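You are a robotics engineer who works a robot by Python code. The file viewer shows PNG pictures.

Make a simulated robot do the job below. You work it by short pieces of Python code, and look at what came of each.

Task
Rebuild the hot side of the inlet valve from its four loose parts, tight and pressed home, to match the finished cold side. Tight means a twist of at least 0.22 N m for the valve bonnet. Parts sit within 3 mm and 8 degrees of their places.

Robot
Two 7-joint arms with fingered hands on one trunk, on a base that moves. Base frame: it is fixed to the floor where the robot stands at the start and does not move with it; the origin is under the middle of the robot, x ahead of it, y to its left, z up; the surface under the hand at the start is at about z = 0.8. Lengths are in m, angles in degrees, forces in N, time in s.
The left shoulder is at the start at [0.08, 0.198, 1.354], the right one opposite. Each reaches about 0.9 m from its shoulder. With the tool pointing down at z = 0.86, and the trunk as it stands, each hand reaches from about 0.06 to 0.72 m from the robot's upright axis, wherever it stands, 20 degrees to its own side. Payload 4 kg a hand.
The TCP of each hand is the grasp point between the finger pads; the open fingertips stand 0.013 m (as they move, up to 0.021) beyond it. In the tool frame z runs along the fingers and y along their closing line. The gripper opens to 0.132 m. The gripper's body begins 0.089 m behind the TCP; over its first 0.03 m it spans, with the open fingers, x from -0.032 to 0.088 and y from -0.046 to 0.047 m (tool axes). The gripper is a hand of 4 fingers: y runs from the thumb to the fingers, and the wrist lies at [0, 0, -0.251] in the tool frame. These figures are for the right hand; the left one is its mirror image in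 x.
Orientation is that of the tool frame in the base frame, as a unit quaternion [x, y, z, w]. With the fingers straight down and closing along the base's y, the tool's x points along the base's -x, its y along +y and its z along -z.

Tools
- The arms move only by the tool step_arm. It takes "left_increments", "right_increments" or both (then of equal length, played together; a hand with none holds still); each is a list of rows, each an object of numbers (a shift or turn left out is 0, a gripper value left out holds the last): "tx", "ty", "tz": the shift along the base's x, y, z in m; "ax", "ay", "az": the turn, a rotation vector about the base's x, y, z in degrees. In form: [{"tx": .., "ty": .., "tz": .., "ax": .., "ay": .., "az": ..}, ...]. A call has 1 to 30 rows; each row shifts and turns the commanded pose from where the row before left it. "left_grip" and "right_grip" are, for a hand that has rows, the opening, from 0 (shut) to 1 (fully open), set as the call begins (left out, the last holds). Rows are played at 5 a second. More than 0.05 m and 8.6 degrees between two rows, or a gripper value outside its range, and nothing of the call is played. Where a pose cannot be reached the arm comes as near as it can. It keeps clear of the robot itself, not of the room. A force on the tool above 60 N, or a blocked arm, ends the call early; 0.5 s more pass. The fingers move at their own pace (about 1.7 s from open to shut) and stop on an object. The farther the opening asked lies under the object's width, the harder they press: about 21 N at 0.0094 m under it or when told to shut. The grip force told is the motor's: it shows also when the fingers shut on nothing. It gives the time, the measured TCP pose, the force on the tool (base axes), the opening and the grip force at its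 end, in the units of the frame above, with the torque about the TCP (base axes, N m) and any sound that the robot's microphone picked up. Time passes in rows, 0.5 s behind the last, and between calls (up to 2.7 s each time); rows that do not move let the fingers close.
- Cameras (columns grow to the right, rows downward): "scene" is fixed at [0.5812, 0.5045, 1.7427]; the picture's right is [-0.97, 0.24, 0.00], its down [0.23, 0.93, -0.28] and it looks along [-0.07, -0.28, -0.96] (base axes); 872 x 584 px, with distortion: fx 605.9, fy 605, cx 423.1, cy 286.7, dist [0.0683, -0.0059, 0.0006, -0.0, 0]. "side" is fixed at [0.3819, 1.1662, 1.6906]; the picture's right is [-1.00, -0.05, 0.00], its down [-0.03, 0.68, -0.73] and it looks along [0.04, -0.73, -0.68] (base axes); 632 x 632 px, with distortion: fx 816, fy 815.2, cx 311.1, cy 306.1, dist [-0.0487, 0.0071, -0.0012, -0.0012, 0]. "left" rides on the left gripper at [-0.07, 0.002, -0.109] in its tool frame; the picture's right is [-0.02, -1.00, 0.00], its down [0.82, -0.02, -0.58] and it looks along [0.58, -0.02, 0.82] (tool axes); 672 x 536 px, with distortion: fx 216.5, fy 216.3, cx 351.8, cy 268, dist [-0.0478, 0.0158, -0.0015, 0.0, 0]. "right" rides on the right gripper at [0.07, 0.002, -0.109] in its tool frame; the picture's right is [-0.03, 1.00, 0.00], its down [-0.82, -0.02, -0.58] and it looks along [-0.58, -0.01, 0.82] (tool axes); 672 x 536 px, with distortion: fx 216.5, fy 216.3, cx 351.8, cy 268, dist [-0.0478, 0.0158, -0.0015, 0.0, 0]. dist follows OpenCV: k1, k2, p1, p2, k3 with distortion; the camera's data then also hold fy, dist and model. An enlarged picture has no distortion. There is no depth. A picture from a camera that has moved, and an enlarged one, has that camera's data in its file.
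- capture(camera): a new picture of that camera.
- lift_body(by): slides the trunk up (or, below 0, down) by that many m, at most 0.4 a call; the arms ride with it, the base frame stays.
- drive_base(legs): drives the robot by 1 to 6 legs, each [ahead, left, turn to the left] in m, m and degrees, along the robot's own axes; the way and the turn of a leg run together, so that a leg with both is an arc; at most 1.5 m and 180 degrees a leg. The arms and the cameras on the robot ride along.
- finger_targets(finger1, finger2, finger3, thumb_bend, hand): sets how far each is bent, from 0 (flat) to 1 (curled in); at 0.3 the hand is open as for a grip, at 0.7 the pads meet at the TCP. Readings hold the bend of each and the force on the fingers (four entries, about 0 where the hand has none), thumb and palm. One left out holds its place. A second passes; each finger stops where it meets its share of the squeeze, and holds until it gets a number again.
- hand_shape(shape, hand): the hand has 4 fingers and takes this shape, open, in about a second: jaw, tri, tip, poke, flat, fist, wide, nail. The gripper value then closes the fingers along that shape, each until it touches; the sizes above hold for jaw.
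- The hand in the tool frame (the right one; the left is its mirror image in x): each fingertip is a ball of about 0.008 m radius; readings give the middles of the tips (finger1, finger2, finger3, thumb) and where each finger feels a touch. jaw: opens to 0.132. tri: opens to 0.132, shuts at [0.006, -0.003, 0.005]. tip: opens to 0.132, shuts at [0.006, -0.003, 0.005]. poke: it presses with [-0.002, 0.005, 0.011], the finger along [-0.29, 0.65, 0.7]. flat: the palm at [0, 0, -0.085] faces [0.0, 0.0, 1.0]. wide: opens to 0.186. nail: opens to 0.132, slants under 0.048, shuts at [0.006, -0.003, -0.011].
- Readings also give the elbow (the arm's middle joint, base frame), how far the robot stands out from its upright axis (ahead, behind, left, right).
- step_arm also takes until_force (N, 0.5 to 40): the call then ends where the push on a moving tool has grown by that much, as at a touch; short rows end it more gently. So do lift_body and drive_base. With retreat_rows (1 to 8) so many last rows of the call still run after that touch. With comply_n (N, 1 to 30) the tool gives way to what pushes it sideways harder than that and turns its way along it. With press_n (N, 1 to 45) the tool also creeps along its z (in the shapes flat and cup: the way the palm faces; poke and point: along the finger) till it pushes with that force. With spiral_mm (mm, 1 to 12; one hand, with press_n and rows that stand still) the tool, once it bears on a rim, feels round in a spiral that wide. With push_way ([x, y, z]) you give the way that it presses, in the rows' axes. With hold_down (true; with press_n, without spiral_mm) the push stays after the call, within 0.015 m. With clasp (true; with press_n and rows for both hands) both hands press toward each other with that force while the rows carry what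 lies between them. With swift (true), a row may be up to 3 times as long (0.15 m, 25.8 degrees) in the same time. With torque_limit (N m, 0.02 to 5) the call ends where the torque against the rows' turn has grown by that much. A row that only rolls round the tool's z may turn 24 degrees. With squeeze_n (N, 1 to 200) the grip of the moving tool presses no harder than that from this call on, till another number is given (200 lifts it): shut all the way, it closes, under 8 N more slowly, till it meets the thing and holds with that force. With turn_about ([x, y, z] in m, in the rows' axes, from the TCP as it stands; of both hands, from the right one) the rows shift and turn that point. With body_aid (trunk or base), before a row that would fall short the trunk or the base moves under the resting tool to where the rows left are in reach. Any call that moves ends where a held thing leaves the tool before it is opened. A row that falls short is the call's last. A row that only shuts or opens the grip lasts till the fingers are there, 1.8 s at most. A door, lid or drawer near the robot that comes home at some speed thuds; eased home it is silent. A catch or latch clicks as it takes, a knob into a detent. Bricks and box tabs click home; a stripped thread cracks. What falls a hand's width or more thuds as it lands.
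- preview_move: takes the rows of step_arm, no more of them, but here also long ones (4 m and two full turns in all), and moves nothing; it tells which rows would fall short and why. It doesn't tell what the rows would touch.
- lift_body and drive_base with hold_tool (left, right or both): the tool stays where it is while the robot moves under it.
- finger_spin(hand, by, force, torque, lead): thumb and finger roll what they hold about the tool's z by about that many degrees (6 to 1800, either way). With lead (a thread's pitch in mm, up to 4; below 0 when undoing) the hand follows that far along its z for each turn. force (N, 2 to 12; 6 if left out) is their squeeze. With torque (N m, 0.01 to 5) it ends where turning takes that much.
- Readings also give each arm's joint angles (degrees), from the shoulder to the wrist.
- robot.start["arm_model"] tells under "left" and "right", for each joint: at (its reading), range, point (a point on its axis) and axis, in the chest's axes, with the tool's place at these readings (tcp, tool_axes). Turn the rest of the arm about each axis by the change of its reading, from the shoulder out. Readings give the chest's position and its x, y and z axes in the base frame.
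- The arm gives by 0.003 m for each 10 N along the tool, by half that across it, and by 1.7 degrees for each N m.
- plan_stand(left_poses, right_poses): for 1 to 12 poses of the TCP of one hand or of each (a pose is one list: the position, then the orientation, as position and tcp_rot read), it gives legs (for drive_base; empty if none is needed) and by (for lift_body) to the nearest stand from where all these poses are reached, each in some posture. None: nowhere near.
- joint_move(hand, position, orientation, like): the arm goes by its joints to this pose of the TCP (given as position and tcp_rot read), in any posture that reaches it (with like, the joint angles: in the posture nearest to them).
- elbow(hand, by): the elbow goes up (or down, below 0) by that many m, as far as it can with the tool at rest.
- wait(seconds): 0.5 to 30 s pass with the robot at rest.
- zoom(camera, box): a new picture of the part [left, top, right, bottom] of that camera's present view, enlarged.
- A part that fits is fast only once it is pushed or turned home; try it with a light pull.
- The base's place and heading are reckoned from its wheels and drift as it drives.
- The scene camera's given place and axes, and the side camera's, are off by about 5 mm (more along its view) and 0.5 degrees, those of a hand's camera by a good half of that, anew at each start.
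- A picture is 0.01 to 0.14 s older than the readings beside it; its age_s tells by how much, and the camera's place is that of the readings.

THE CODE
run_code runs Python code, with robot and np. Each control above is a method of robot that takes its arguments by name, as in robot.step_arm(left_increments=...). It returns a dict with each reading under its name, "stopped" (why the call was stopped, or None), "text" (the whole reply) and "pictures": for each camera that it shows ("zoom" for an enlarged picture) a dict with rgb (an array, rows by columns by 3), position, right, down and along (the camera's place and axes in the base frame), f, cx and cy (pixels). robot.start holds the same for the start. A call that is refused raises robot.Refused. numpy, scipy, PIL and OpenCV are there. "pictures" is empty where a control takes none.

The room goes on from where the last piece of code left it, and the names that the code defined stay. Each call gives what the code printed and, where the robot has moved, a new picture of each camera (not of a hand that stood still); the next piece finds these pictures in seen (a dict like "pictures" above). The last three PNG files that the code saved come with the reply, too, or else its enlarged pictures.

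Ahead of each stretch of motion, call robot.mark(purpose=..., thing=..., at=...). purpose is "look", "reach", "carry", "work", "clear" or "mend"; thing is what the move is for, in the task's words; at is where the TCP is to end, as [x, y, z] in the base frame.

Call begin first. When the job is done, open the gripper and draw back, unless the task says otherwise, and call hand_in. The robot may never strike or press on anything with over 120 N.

Request:
begin()

```text
The code runs in /workdir/runs/start0.
t: 0.0
left_position: [0.358, 0.3896, 0.9868]
left_tcp_rot: [0.0, 1.0, 0.001, 0.0]
left_ft_force: [-0.7, -0.1, -0.4]
left_ft_torque: [0.02, -0.02, -0.01]
left_gripper_width: 0.132
left_finger_force: 0.2
left_shape: jaw
left_bend: [0.3, 0.3, 0.3, 0.3]
left_finger forces: [0.1, 0.0, 0.0, 0.0, 0.0, 0.0]
left_fingertips: [[-0.0181, 0.0743, 0.0053], [0.0173, 0.0744, 0.0048], [0.0176, -0.0737, 0.0043], [-0.0185, -0.0738, 0.0047]]
left_joint angles: [34.7, -41.7, 92.7, 62.5, 61.3, -149.4, 116.6]
left_elbow: [0.1127, 0.223, 1.1537]
right_position: [0.6544, 0.0522, 1.1719]
right_tcp_rot: [0.0, 1.0, -0.001, -0.001]
right_ft_force: [0.3, 0.9, -0.2]
right_ft_torque: [0.0, -0.03, 0.0]
right_gripper_width: 0.132
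right_finger_force: 0.0
right_shape: jaw
right_bend: [0.3, 0.3, 0.3, 0.3]
right_finger forces: [0.0, 0.0, 0.0, 0.0, 0.0, 0.0]
right_fingertips: [[0.0179, 0.0746, 0.0047], [-0.0183, 0.0744, 0.0052], [-0.0179, -0.0735, 0.0054], [0.0184, -0.0743, 0.0057]]
right_joint angles: [-23.5, 76.4, 1.9, 39.2, 108.0, 161.5, 41.5]
right_elbow: [0.387, -0.0638, 1.3158]
trunk travel left (down, up): [-0.763, 0.077]
robot x, y, heading: [0.004, -0.0012, -0.2]
stands out: [0.715, 0.275, 0.474, 0.285]
chest position: [0.0038, 0.0015, 1.3533]
chest axes: [[1.0, 0.0, -0.0025], [0.0, 1.0, -0.0012], [0.0025, 0.0012, 1.0]]
at 0 s; pictures: scene, right, left, side
```

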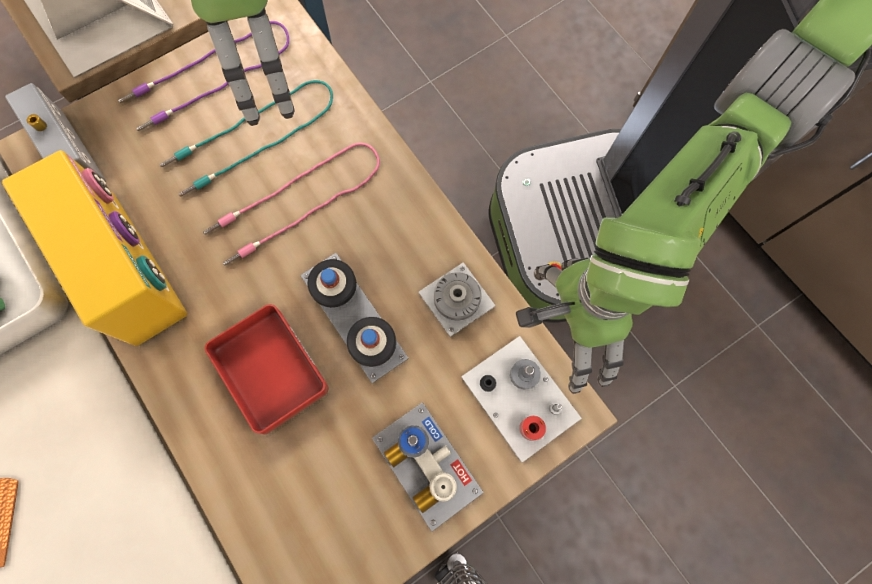

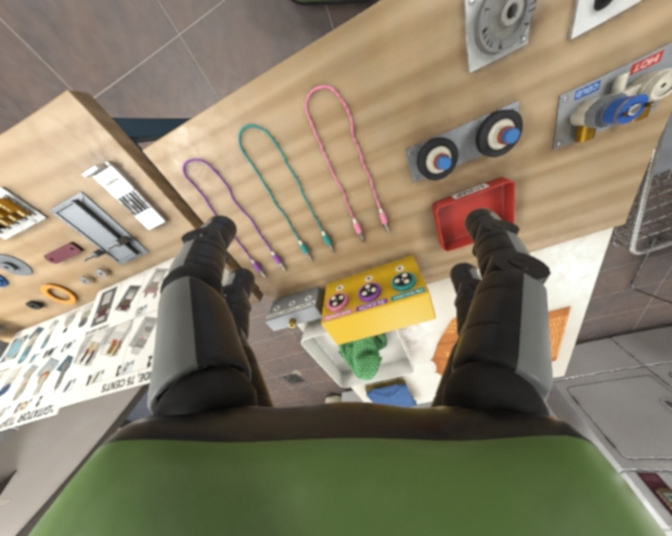

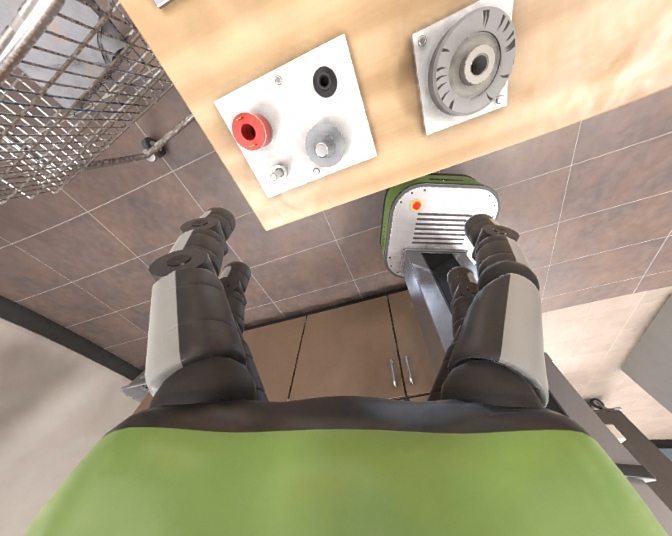

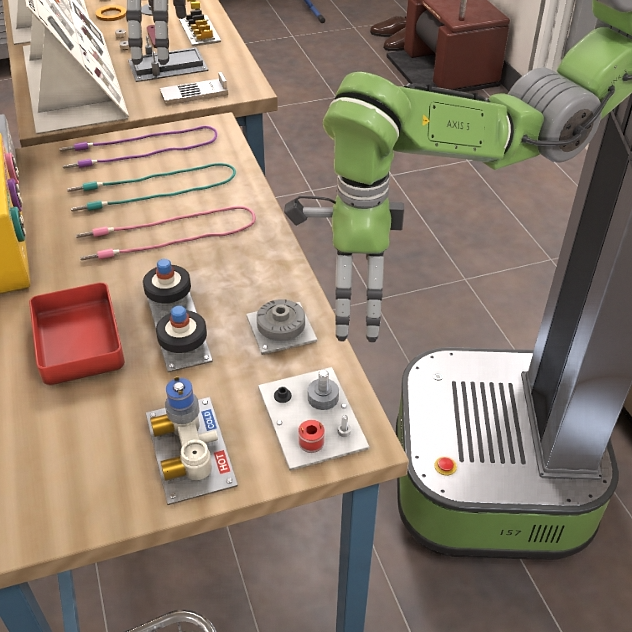

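```python
from PIL import Image
def sv(p,name):
    Image.fromarray(np.asarray(p['rgb']).astype('uint8')).save(name)
Z={}
Z['s_parts']=robot.zoom(camera='scene',box=[455,330,595,470])['pictures']['zoom']
Z['s_valve']=robot.zoom(camera='scene',box=[360,395,500,535])['pictures']['zoom']
Z['d_parts']=robot.zoom(camera='side',box=[255,355,375,475])['pictures']['zoom']
for k in Z: sv(Z[k],k+'.png'); print(k,{a:b for a,b in Z[k].items() if a!='rgb'},Z[k]['rgb'].shape)
print(robot.start.keys())
print(robot.start['arm_model'])
```

```text
s_parts {'position': array([0.5812, 0.5045, 1.7427]), 'right': array([-0.971 ,  0.2392,  0.    ]), 'down': array([ 0.2294,  0.9312, -0.2833]), 'along': array([-0.0677, -0.275 , -0.959 ]), 'f': 2537.9, 'cx': 11.5, 'cy': -180.4, 'age_s': 0.032} (583, 872, 3)
s_valve {'position': array([0.5812, 0.5045, 1.7427]), 'right': array([-0.971 ,  0.2392,  0.    ]), 'down': array([ 0.2294,  0.9312, -0.2833]), 'along': array([-0.0677, -0.275 , -0.959 ]), 'f': 2567.8, 'cx': 406.9, 'cy': -458.1, 'age_s': 0.032} (583, 872, 3)
d_parts {'position': array([0.3819, 1.1662, 1.6906]), 'right': array([-0.9988, -0.0485,  0.    ]), 'down': array([-0.0331,  0.6823, -0.7304]), 'along': array([ 0.0354, -0.7295, -0.6831]), 'f': 4275.3, 'cx': 295.0, 'cy': -256.7, 'age_s': 0.046} (632, 632, 3)
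dict_keys(['stopped', 'text', 't', 'left_position', 'left_tcp_rot', 'left_ft_force', 'left_ft_torque', 'left_gripper_width', 'left_finger_force', 'left_shape', 'left_bend', 'left_finger forces', 'left_fingertips', 'left_joint angles', 'left_elbow', 'right_position', 'right_tcp_rot', 'right_ft_force', 'right_ft_torque', 'right_gripper_width', 'right_finger_force', 'right_shape', 'right_bend', 'right_finger forces', 'right_fingertips', 'right_joint angles', 'right_elbow', 'trunk travel left (down, up)', 'robot x, y, heading', 'stands out', 'chest position', 'chest axes', 'pictures', 'arm_model'])
{'left': {'at': [34.71, -41.7, 92.7, 62.45, 61.3, -149.4, 116.58], 'range': [[-107.0, 107.0], [-66.0, 124.0], [-26.0, 95.0], [2.0, 147.0], [-164.0, 164.0], [-164.0, 164.0], [-172.0, 172.0]], 'point': [[0.0763, 0.1958, 0.1006], [0.0766, 0.1959, 0.0006], [-0.015, 0.1325, -0.1251], [0.1112, 0.2198, -0.2024], [0.1966, 0.2789, -0.1963], [0.3528, 0.3872, -0.1132], [0.3532, 0.3874, -0.1832]], 'axis': [[-0.0025, -0.0012, 1.0], [0.5694, -0.8221, 0.0005], [0.5694, -0.8221, 0.0005], [0.5694, -0.8221, 0.0005], [-0.7531, -0.5219, -0.4006], [-0.3902, -0.7759, 0.4958], [-0.0047, -0.0033, 1.0]], 'slides': [False, False, False, False, False, False, False], 'tcp': [0.354, 0.388, -0.3645], 'tool_axes': [[-1.0, 0.0006, -0.0047], [0.0005, 1.0, 0.0033], [0.0047, 0.0033, -1.0]]}, 'right': {'at': [-23.47, 76.41, 1.94, 39.2, 107.97, 161.54, 41.47], 'range': [[-107.0, 107.0], [-66.0, 124.0], [-26.0, 95.0], [2.0, 147.0], [-164.0, 164.0], [-164.0, 164.0], [-172.0, 172.0]], 'point': [[0.0763, -0.1993, 0.1001], [0.0766, -0.1991, 0.0001], [0.2264, -0.1341, -0.0389], [0.3839, -0.0657, -0.0371], [0.4786, -0.0246, -0.0236], [0.6471, 0.0486, 0.0729], [0.6474, 0.0487, 0.0029]], 'axis': [[0.0025, 0.0012, -1.0], [0.3983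, -0.9172, -0.0001], [0.3983, -0.9172, -0.0001], [0.3983, -0.9172, -0.0001], [0.8121, 0.3526, 0.465], [0.651, 0.574, -0.4967], [0.0042, 0.0014, -1.0]], 'slides': [False, False, False, False, False, False, False], 'tcp': [0.6481, 0.049, -0.1784], 'tool_axes': [[-1.0, 0.0001, -0.0042], [0.0001, 1.0, 0.0014], [0.0042, 0.0014, -1.0]]}}
at 0 s; pictures: s_parts.png, s_valve.png, d_parts.png
```

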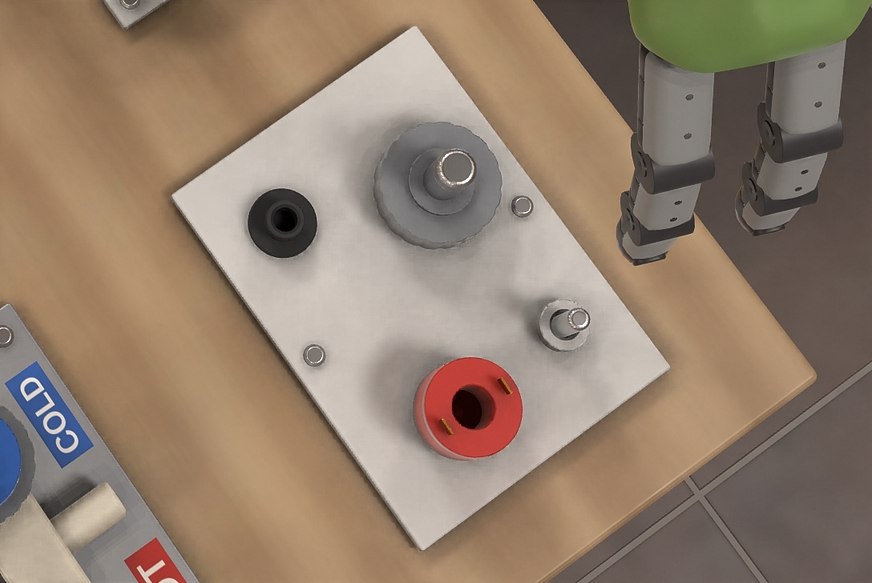

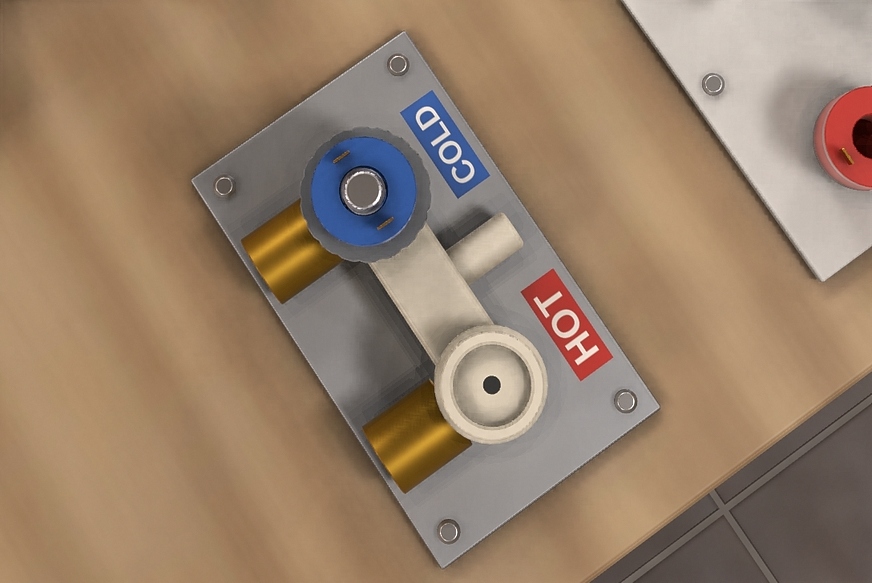

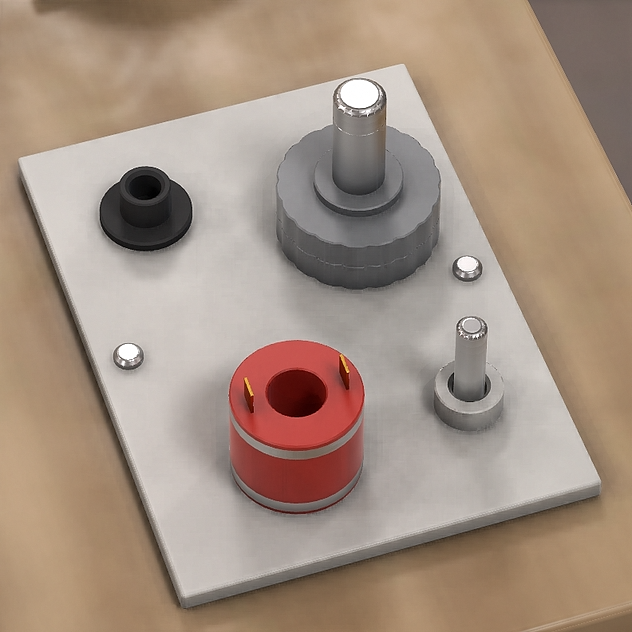

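```python
Z['d_valve']=robot.zoom(camera='side',box=[130,370,260,500])['pictures']['zoom']
Z['l_parts']=robot.zoom(camera='left',box=[205,25,385,205])['pictures']['zoom']
Z['r_valve']=robot.zoom(camera='right',box=[545,40,672,160])['pictures']['zoom']
for k in ['d_valve','l_parts','r_valve']: sv(Z[k],k+'.png'); print(k,{a:b for a,b in Z[k].items() if a!='rgb'},Z[k]['rgb'].shape)
```

```text
d_valve {'position': array([0.3819, 1.1662, 1.6906]), 'right': array([-0.9988, -0.0485,  0.    ]), 'down': array([-0.0331,  0.6823, -0.7304]), 'along': array([ 0.0354, -0.7295, -0.6831]), 'f': 3930.5, 'cx': 877.3, 'cy': -308.4, 'age_s': 0.046} (632, 632, 3)
l_parts {'position': array([0.4284, 0.3928, 1.0958]), 'right': array([ 0.0255, -0.9997, -0.0011]), 'down': array([-0.8164, -0.0214,  0.5772]), 'along': array([-0.577 , -0.0138, -0.8166]), 'f': 620.2, 'cx': 503.8, 'cy': 718.7, 'age_s': 0.035} (538, 672, 3)
r_valve {'position': array([0.5851, 0.0538, 1.2818]), 'right': array([ 2.690e-02,  9.997e-01, -9.000e-04]), 'down': array([ 0.8158, -0.0214,  0.578 ]), 'along': array([ 0.5777, -0.0163, -0.816 ]), 'f': 930.5, 'cx': -792.7, 'cy': 1007.1, 'age_s': 0.046} (538, 672, 3)
at 0 s; pictures: d_valve.png, l_parts.png, r_valve.png
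```

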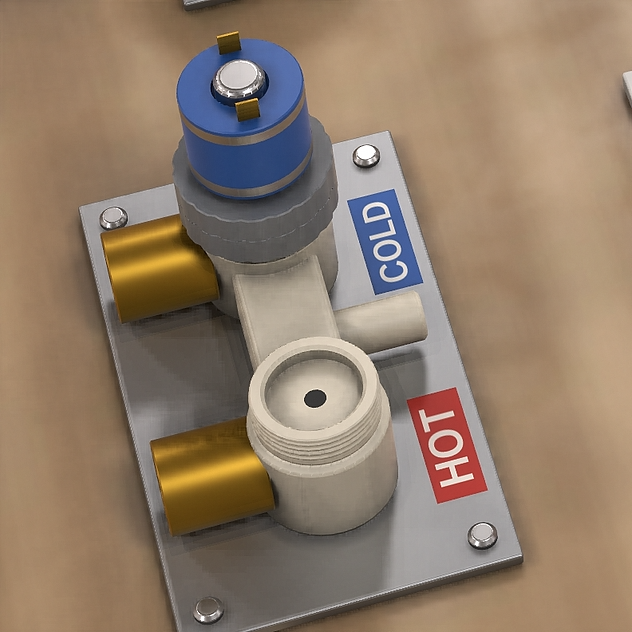

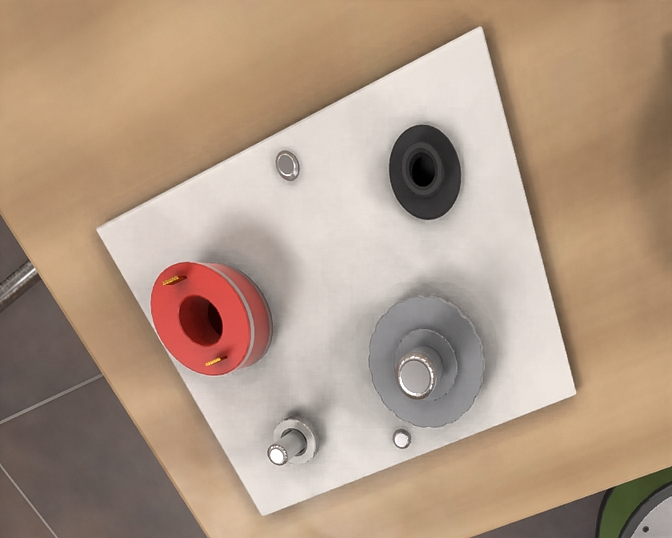

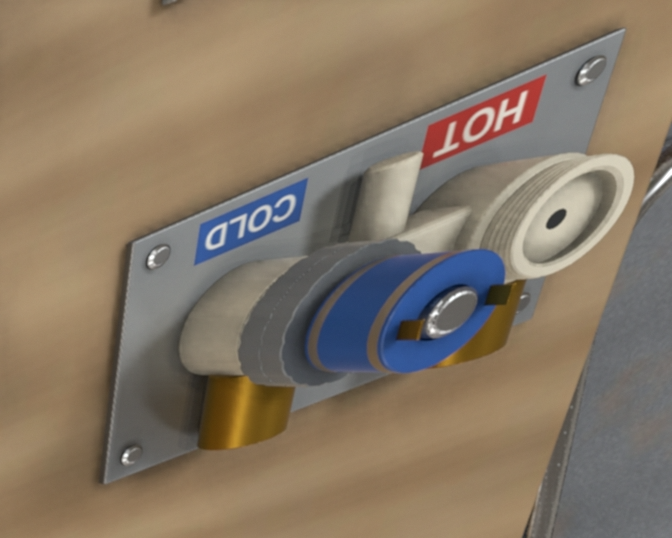

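```python
def zm(name,cam,box):
    p=robot.zoom(camera=cam,box=box)['pictures']['zoom']; Z[name]=p; sv(p,name+'.png'); return p
zm('d_a','side',[262,360,352,450])
zm('d_b','side',[285,400,365,480])
zm('d_c','side',[150,365,230,445])
```

```text
at 0 s; pictures: d_a.png, d_b.png, d_c.png
```

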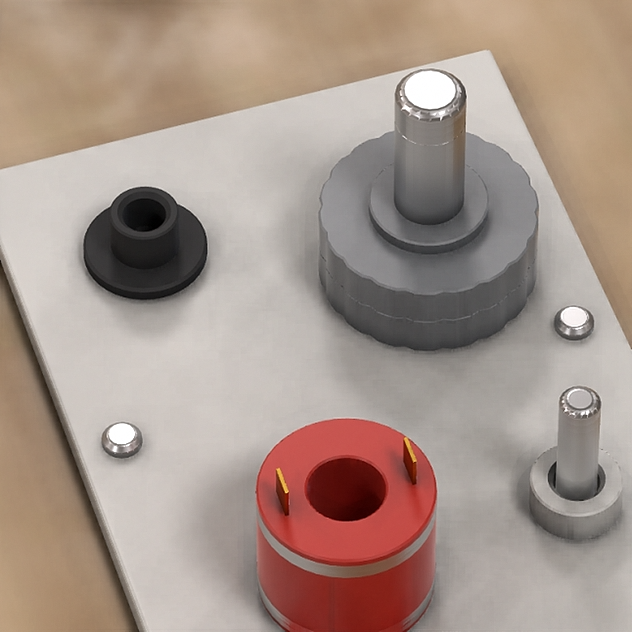

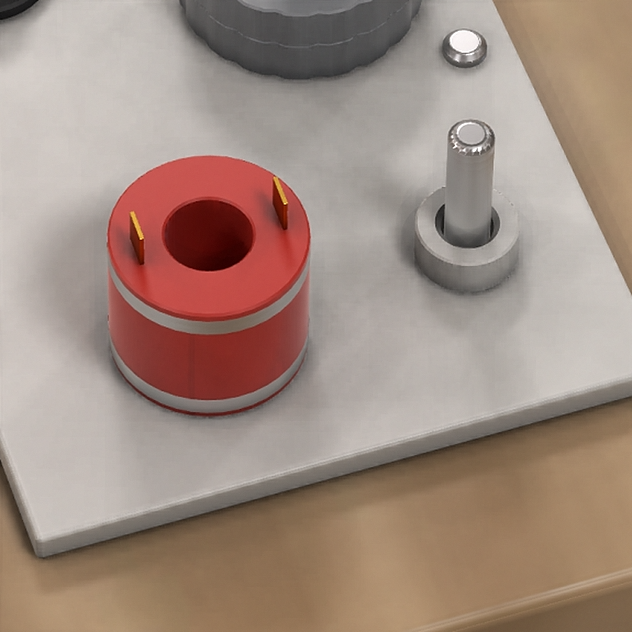

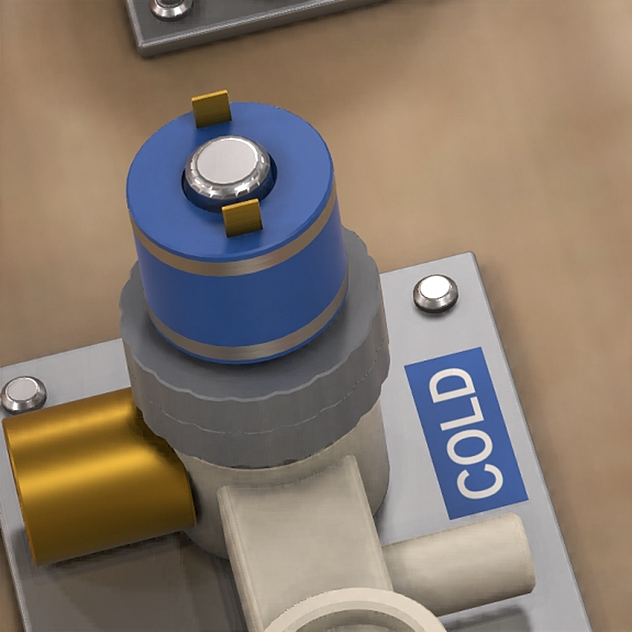

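```python
import cv2
def ray(p,uv):
    u,v=uv
    if 'dist' in p and p['dist'] is not None:
        K=np.array([[p['f'],0,p['cx']],[0,p.get('fy',p['f']),p['cy']],[0,0,1.]])
        x,y=cv2.undistortPoints(np.array([[[u,v]]],float),K,np.array(p['dist'],float))[0,0]
    else:
        x,y=(u-p['cx'])/p['f'],(v-p['cy'])/p['f']
    d=np.array(p['along'])+x*np.array(p['right'])+y*np.array(p['down'])
    return np.array(p['position'],float),d/np.linalg.norm(d)
def proj(p,X):
    X=np.atleast_2d(X)-np.array(p['position'])
    c=np.stack([X@np.array(p['right']),X@np.array(p['down']),X@np.array(p['along'])],1)
    if 'dist' in p and p['dist'] is not None:
        K=np.array([[p['f'],0,p['cx']],[0,p.get('fy',p['f']),p['cy']],[0,0,1.]])
        return cv2.projectPoints(c,np.zeros(3),np.zeros(3),K,np.array(p['dist'],float))[0][:,0]
    return np.stack([p['cx']+p['f']*c[:,0]/c[:,2],p['cy']+p['f']*c[:,1]/c[:,2]],1)
def tri(obs):
    A=np.zeros((3,3));b=np.zeros(3);R=[]
    for p,uv in obs:
        o,d=ray(p,uv);M=np.eye(3)-np.outer(d,d);A+=M;b+=M@o;R.append((o,M))
    X=np.linalg.solve(A,b)
    return X,[round(1000*np.linalg.norm(M@(X-o)),1) for o,M in R]
def onz(p,uv,z):
    o,d=ray(p,uv);return o+d*(z-o[2])/d[2]
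np.set_printoptions(precision=4,suppress=True,linewidth=150)
OBS={
'dia':{'s_parts':(285.5,218),'d_parts':(145,186),'l_parts':(420.5,171)},
'bon':{'s_parts':(456,167),'d_parts':(359.5,93),'l_parts':(416,376)},
'plu':{'s_parts':(578,318),'d_parts':(471.5,325),'l_parts':(277,454)},
'coil':{'s_parts':(473,407),'d_parts':(296.5,393),'l_parts':(200,319)},
'A':{'s_parts':(415,26),'d_parts':(403,64),'l_parts':(575,393)},
'B':{'s_parts':(173,195),'d_parts':(19,158),'l_parts':(482,27)},
'C':{'s_parts':(421,548),'d_parts':(183,599),'l_parts':(97,230)},
'D':{'s_parts':(669,367),'d_parts':(600,482),'l_parts':(263,515)},
'r1':{'s_parts':(522,205),'d_parts':(467,264),'l_parts':(402,439)},
'r2':{'s_parts':(314,355),'d_parts':(128,352),'l_parts':(287,165)},
'hole':{'s_valve':(491.5,385),'d_valve':(315,398.5),'r_valve':(556,219)},
'cold':{'s_valve':(363,190),'d_valve':(238.5,74),'r_valve':(453,311)},
'v1':{'s_valve':(398,63.5),'d_valve':(366,152),'r_valve':(157,257)},
'v2':{'s_valve':(224,186),'d_valve':(113,215),'r_valve':(131,456)},
'v3':{'s_valve':(626,401),'d_valve':(483,532),'r_valve':(593,69)},
'v4':{'s_valve':(448,532),'d_valve':(207,607)},
}
for k,o in OBS.items():
    print(k,*tri([(Z[n],uv) for n,uv in o.items()]),tri([(Z[n],uv) for n,uv in list(o.items())[:2]]))
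```

```text
dia [0.4573 0.4165 0.8276] [np.float64(5.9), np.float64(2.0), np.float64(4.5)] (array([0.4572, 0.4102, 0.8186]), [np.float64(1.8), np.float64(1.8)])
bon [0.4014 0.417  0.8678] [np.float64(5.2), np.float64(1.6), np.float64(4.0)] (array([0.4002, 0.4115, 0.8601]), [np.float64(1.5), np.float64(1.5)])
plu [0.371  0.4745 0.846 ] [np.float64(4.5), np.float64(1.8), np.float64(3.4)] (array([0.3693, 0.4704, 0.8389]), [np.float64(1.4), np.float64(1.4)])
coil [0.414  0.4946 0.8416] [np.float64(4.2), np.float64(2.0), np.float64(2.9)] (array([0.413 , 0.4907, 0.8342]), [np.float64(1.4), np.float64(1.4)])
A [0.3907 0.3581 0.8143] [np.float64(6.1), np.float64(0.9), np.float64(5.3)] (array([0.3893, 0.3515, 0.8069]), [np.float64(2.0), np.float64(2.0)])
B [0.4932 0.397  0.814 ] [np.float64(5.7), np.float64(1.7), np.float64(4.6)] (array([0.4936, 0.3908, 0.806 ]), [np.float64(1.9), np.float64(1.9)])
C [0.4397 0.5366 0.812 ] [np.float64(4.5), np.float64(2.3), np.float64(3.0)] (array([0.4394, 0.5327, 0.8034]), [np.float64(1.4), np.float64(1.4)])
D [0.337  0.4973 0.8129] [np.float64(4.2), np.float64(1.5), np.float64(3.3)] (array([0.3351, 0.4937, 0.8066]), [np.float64(1.5), np.float64(1.5)])
r1 [0.3719 0.4305 0.8169] [np.float64(5.1), np.float64(1.6), np.float64(4.0)] (array([0.3703, 0.4254, 0.8093]), [np.float64(1.7), np.float64(1.7)])
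r2 [0.4587 0.4637 0.8165] [np.float64(4.7), np.float64(1.9), np.float64(3.4)] (array([0.4587, 0.459 , 0.8084]), [np.float64(1.4), np.float64(1.4)])
hole [0.5607 0.5397 0.8426] [np.float64(2.1), np.float64(1.8), np.float64(1.3)] (array([0.5613, 0.538 , 0.8381]), [np.float64(1.1), np.float64(1.1)])
cold [0.587  0.4701 0.8917] [np.float64(2.0), np.float64(1.9), np.float64(1.3)] (array([0.5879, 0.4683, 0.8877]), [np.float64(1.1), np.float64(1.1)])
v1 [0.5659 0.4274 0.8105] [np.float64(2.6), np.float64(2.0), np.float64(1.2)] (array([0.5663, 0.4251, 0.8056]), [np.float64(1.5), np.float64(1.5)])
v2 [0.635  0.4542 0.8104] [np.float64(2.6), np.float64(2.1), np.float64(1.5)] (array([0.6362, 0.4517, 0.8049]), [np.float64(1.4), np.float64(1.4)])
v3 [0.5163 0.5568 0.8091] [np.float64(1.9), np.float64(1.5), np.float64(1.0)] (array([0.5165, 0.5554, 0.8054]), [np.float64(1.0), np.float64(1.0)])
v4 [0.5867 0.582  0.8045] [np.float64(0.9), np.float64(0.9)] (array([0.5867, 0.582 , 0.8045]), [np.float64(0.9), np.float64(0.9)])
at 0 s; pictures: none, as the robot has not moved
```

```python
from scipy.spatial.transform import Rotation as Rot
def qz(yaw): return (Rot.from_euler('z',yaw,degrees=True)*Rot.from_quat([0,1,0,0])).as_quat()
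for yaw in (0,45,90,-45,-90):
    poses=[list(p)+list(qz(yaw)) for p in ([0.457,0.415,0.825],[0.37,0.474,0.84],[0.561,0.54,0.85],[0.561,0.54,0.95])]
    try:
        r=robot.plan_stand(left_poses=poses); print(yaw,r['text'])
    except Exception as e: print(e)
r=robot.preview_move(left_increments=[{'tx':0.203,'ty':0.15,'tz':-0.03},{'tz':-0.11}]);print(r['text'])
S=robot.start['pictures']
print({k:v for k,v in S['scene'].items() if k!='rgb'})
for uv in [(616,421),(300,10),(245,584)]: print('table',onz(S['scene'],uv,0.8))
for uv in [(408,470),(232,113)]: print('table side',onz(S['side'],uv,0.8))
print('leg',onz(S['side'],(360,490),0.77))
for uv in [(405,365),(405,470),(440,500),(590,510),(610,480)]: print('base',onz(S['side'],uv,0.28))
```

```text
0 legs: [[0.075, 0.075, 0.0]]
by: -0.1
45 legs: [[0.075, 0.075, 0.0]]
by: -0.1
90 legs: [[0.075, 0.075, 0.0]]
by: -0.1
-45 legs: [[0.075, 0.075, 0.0]]
by: -0.1
-90 legs: [[0.075, 0.075, 0.0]]
by: -0.1
every row is in reach
left fingertips at the last pose, as now bent (base frame): [[0.579, 0.613, 0.842], [0.543, 0.613, 0.842], [0.543, 0.465, 0.842], [0.579, 0.465, 0.842]]
{'position': array([0.5812, 0.5045, 1.7427]), 'right': array([-0.971 ,  0.2392,  0.    ]), 'down': array([ 0.2294,  0.9312, -0.2833]), 'along': array([-0.0677, -0.275 , -0.959 ]), 'f': 605.9, 'cx': 423.1, 'cy': 286.7, 'fy': 605.0, 'dist': array([ 0.0683, -0.0059,  0.0006, -0.    ,  0.    ]), 'model': 'radial', 'age_s': 0.032}
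table [0.2827 0.509  0.8   ]
table [ 0.6075 -0.3372  0.8   ]
table [0.8584 0.594  0.8   ]
table side [0.285  0.5254 0.8   ]
table side [ 0.6269 -0.3831  0.8   ]
leg [0.3469 0.5391 0.77  ]
base [ 0.2245 -0.1481  0.28  ]
base [0.2347 0.1515 0.28  ]
base [0.1662 0.2222 0.28  ]
base [-0.1351  0.2337  0.28  ]
base [-0.1912  0.159   0.28  ]
at 0 s; pictures: scene, side
```

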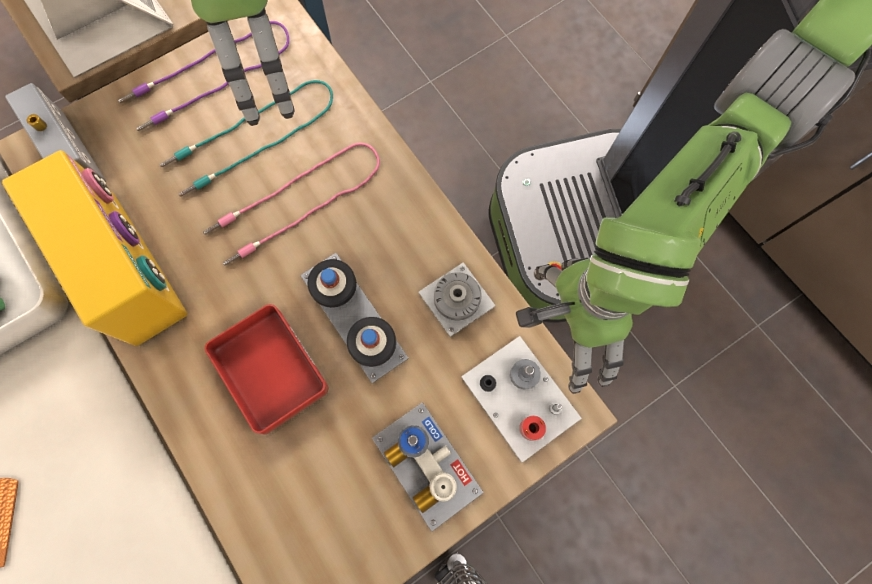

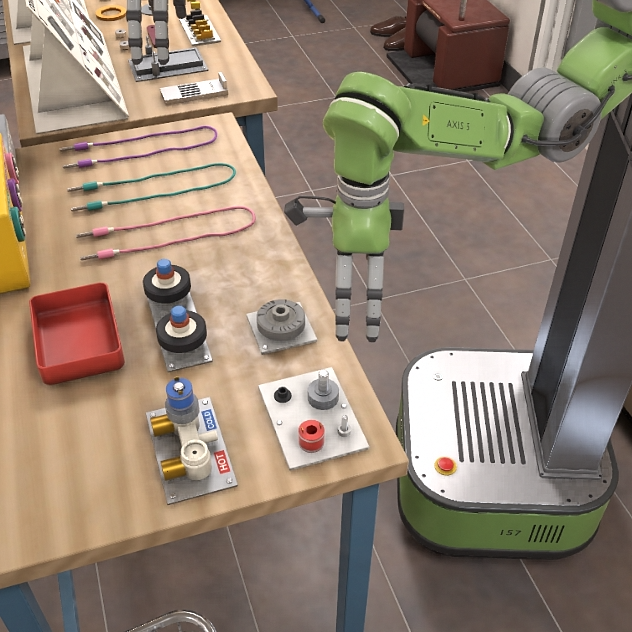

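```python
from scipy.optimize import least_squares
AM=robot.start['arm_model']['left']
def fk(q):
    R=np.eye(3);t=np.zeros(3);pts=[]
    for i in range(7):
        a=np.array(AM['axis'][i]);a=a/np.linalg.norm(a);p=np.array(AM['point'][i])
        pts.append(R@p+t)
        Ri=Rot.from_rotvec(a*np.radians(q[i]-AM['at'][i])).as_matrix()
        t=R@(p-Ri@p)+t;R=R@Ri
    return R@np.array(AM['tcp'])+t,R@np.array(AM['tool_axes']).T,pts
rng=np.array(AM['range'])
def ik(P,yaw,chest,q0):
    Rt=Rot.from_quat(qz(yaw)).as_matrix()
    def f(q):
        p,R,_=fk(q)
        return np.r_[(p+chest-P)*1000,Rot.from_matrix(R@Rt.T).as_rotvec()*200,(q-q0)*0.003]
    s=least_squares(f,np.clip(q0,rng[:,0]+1e-3,rng[:,1]-1e-3),bounds=(rng[:,0],rng[:,1]))
    return s.x.round(0),round(np.linalg.norm(s.fun[:6]),2)
q0=np.array(AM['at'])
for ch in ([0,0,1.353],[0.075,0.075,1.353],[0.075,0.075,1.30],[0.05,0.12,1.353]):
    print(ch)
    for P in ([0.457,0.415,0.825],[0.37,0.474,0.84],[0.561,0.54,0.85],[0.561,0.54,0.95]):
        print('  ',P,ik(np.array(P),0,np.array(ch),q0))
zm('d_hand','side',[305,240,415,350])
zm('l_f1','left',[130,190,290,350])
zm('l_f2','left',[410,190,570,350])
```

```text
[0, 0, 1.353]
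   [0.457, 0.415, 0.825] (array([  30.,   -6.,   54.,   44.,   37., -113.,   97.]), np.float64(0.0))
   [0.37, 0.474, 0.84] (array([  43.,  -16.,   60.,   52.,   40., -118.,   86.]), np.float64(0.0))
   [0.561, 0.54, 0.85] (array([ 35.,  60.,  -4.,  20.,  27., -91.,  82.]), np.float64(0.01))
   [0.561, 0.54, 0.95] (array([  35.,   44.,   25.,   26.,   39., -117.,   94.]), np.float64(0.0))
[0.075, 0.075, 1.353]
   [0.457, 0.415, 0.825] (array([  25.,  -33.,   66.,   60.,   38., -115.,  103.]), np.float64(0.0))
   [0.37, 0.474, 0.84] (array([  43.,  -43.,   68.,   71.,   40., -119.,   87.]), np.float64(0.0))
   [0.561, 0.54, 0.85] (array([  33.,    8.,   47.,   38.,   38., -114.,   94.]), np.float64(0.0))
   [0.561, 0.54, 0.95] (array([  33.,    6.,   60.,   40.,   50., -135.,  107.]), np.float64(0.0))
[0.075, 0.075, 1.3]
   [0.457, 0.415, 0.825] (array([  25.,  -36.,   73.,   64.,   45., -126.,  109.]), np.float64(0.0))
   [0.37, 0.474, 0.84] (array([  43.,  -45.,   74.,   75.,   48., -131.,   95.]), np.float64(0.0))
   [0.561, 0.54, 0.85] (array([  33.,    6.,   54.,   40.,   44., -125.,  100.]), np.float64(0.0))
   [0.561, 0.54, 0.95] (array([  33.,    7.,   67.,   37.,   58., -145.,  115.]), np.float64(0.0))
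[0.05, 0.12, 1.353]
   [0.457, 0.415, 0.825] (array([  17.,  -32.,   67.,   58.,   38., -114.,  111.]), np.float64(0.0))
   [0.37, 0.474, 0.84] (array([  33.,  -45.,   69.,   72.,   40., -118.,   97.]), np.float64(0.0))
   [0.561, 0.54, 0.85] (array([  27.,    8.,   47.,   38.,   37., -114.,  100.]), np.float64(0.0))
   [0.561, 0.54, 0.95] (array([  27.,    6.,   61.,   39.,   50., -134.,  113.]), np.float64(0.0))
at 0 s; pictures: d_hand.png, l_f1.png, l_f2.png
```

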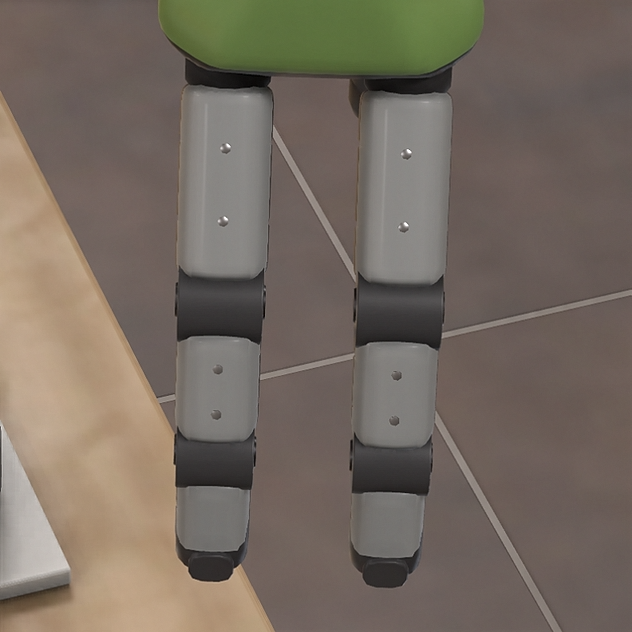

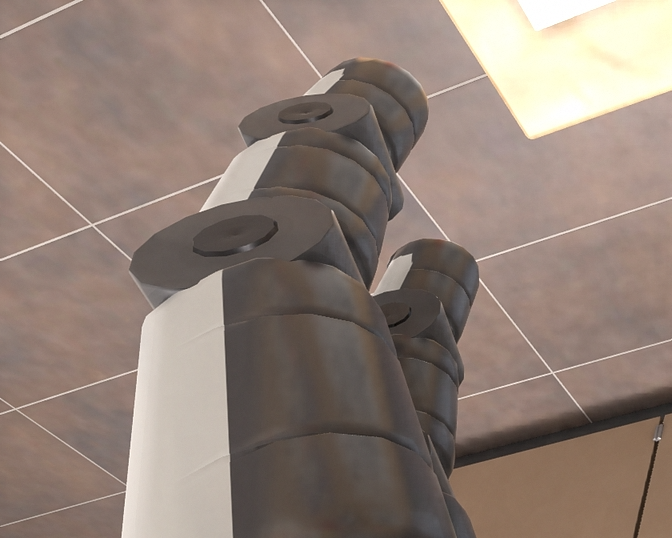

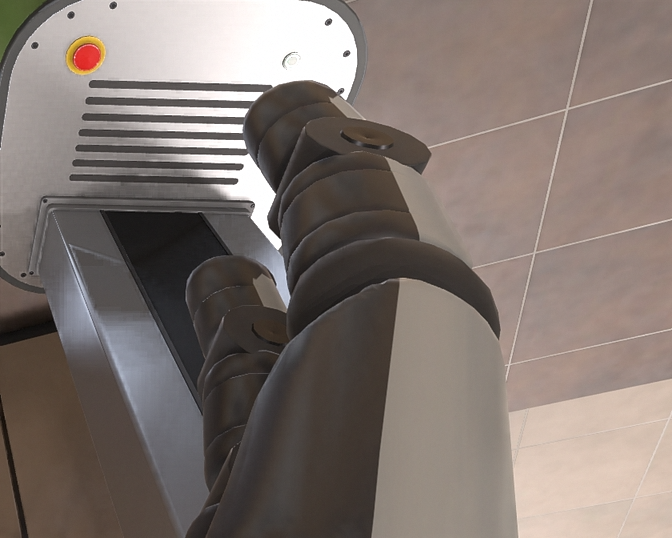

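```python
def zat(name,cam,X,half,ref=None,save=True):
    ref=ref if ref is not None else robot.capture(camera=cam)['pictures'][cam]
    u,v=proj(ref,np.array(X))[0]
    H,W=ref['rgb'].shape[:2]
    hw=half*W/H
    box=[max(0,u-hw),max(0,v-half),min(W,u+hw),min(H,v+half)]
    p=robot.zoom(camera=cam,box=[int(round(b)) for b in box])['pictures']['zoom'];Z[name]=p
    if save: sv(p,name+'.png')
    return p
P0={'dia':[0.4573,0.413,0.82],'bon':[0.401,0.414,0.835],'plu':[0.37,0.472,0.828],'coil':[0.4135,0.492,0.825],'hot':[0.561,0.539,0.83],'cold':[0.5875,0.469,0.865]}
for k,X in P0.items():
    zat('s0_'+k,'scene',X,30,S['scene'],False)
    zat('d0_'+k,'side',X,40,S['side'],False)
for k in ['dia','bon','plu','coil']: zat('l0_'+k,'left',P0[k],35,S['left'],False)
zm('s_hand','scene',[550,310,660,400])
def mont(names,fn,cols=3,sz=None):
    ims=[np.asarray(Z[n]['rgb'] if isinstance(n,str) else n).astype('uint8') for n in names]
    h=max(i.shape[0] for i in ims);w=max(i.shape[1] for i in ims)
    rows=(len(ims)+cols-1)//cols
    M=np.zeros((rows*h,cols*w,3),'uint8')
    for j,i in enumerate(ims): M[(j//cols)*h:(j//cols)*h+i.shape[0],(j%cols)*w:(j%cols)*w+i.shape[1]]=i
    Image.fromarray(M).save(fn)
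mont(['s0_'+k for k in P0],'m1.png',2)
mont(['d0_'+k for k in P0],'m2.png',3)
```

```text
at 0 s; pictures: s_hand.png, m1.png, m2.png
```

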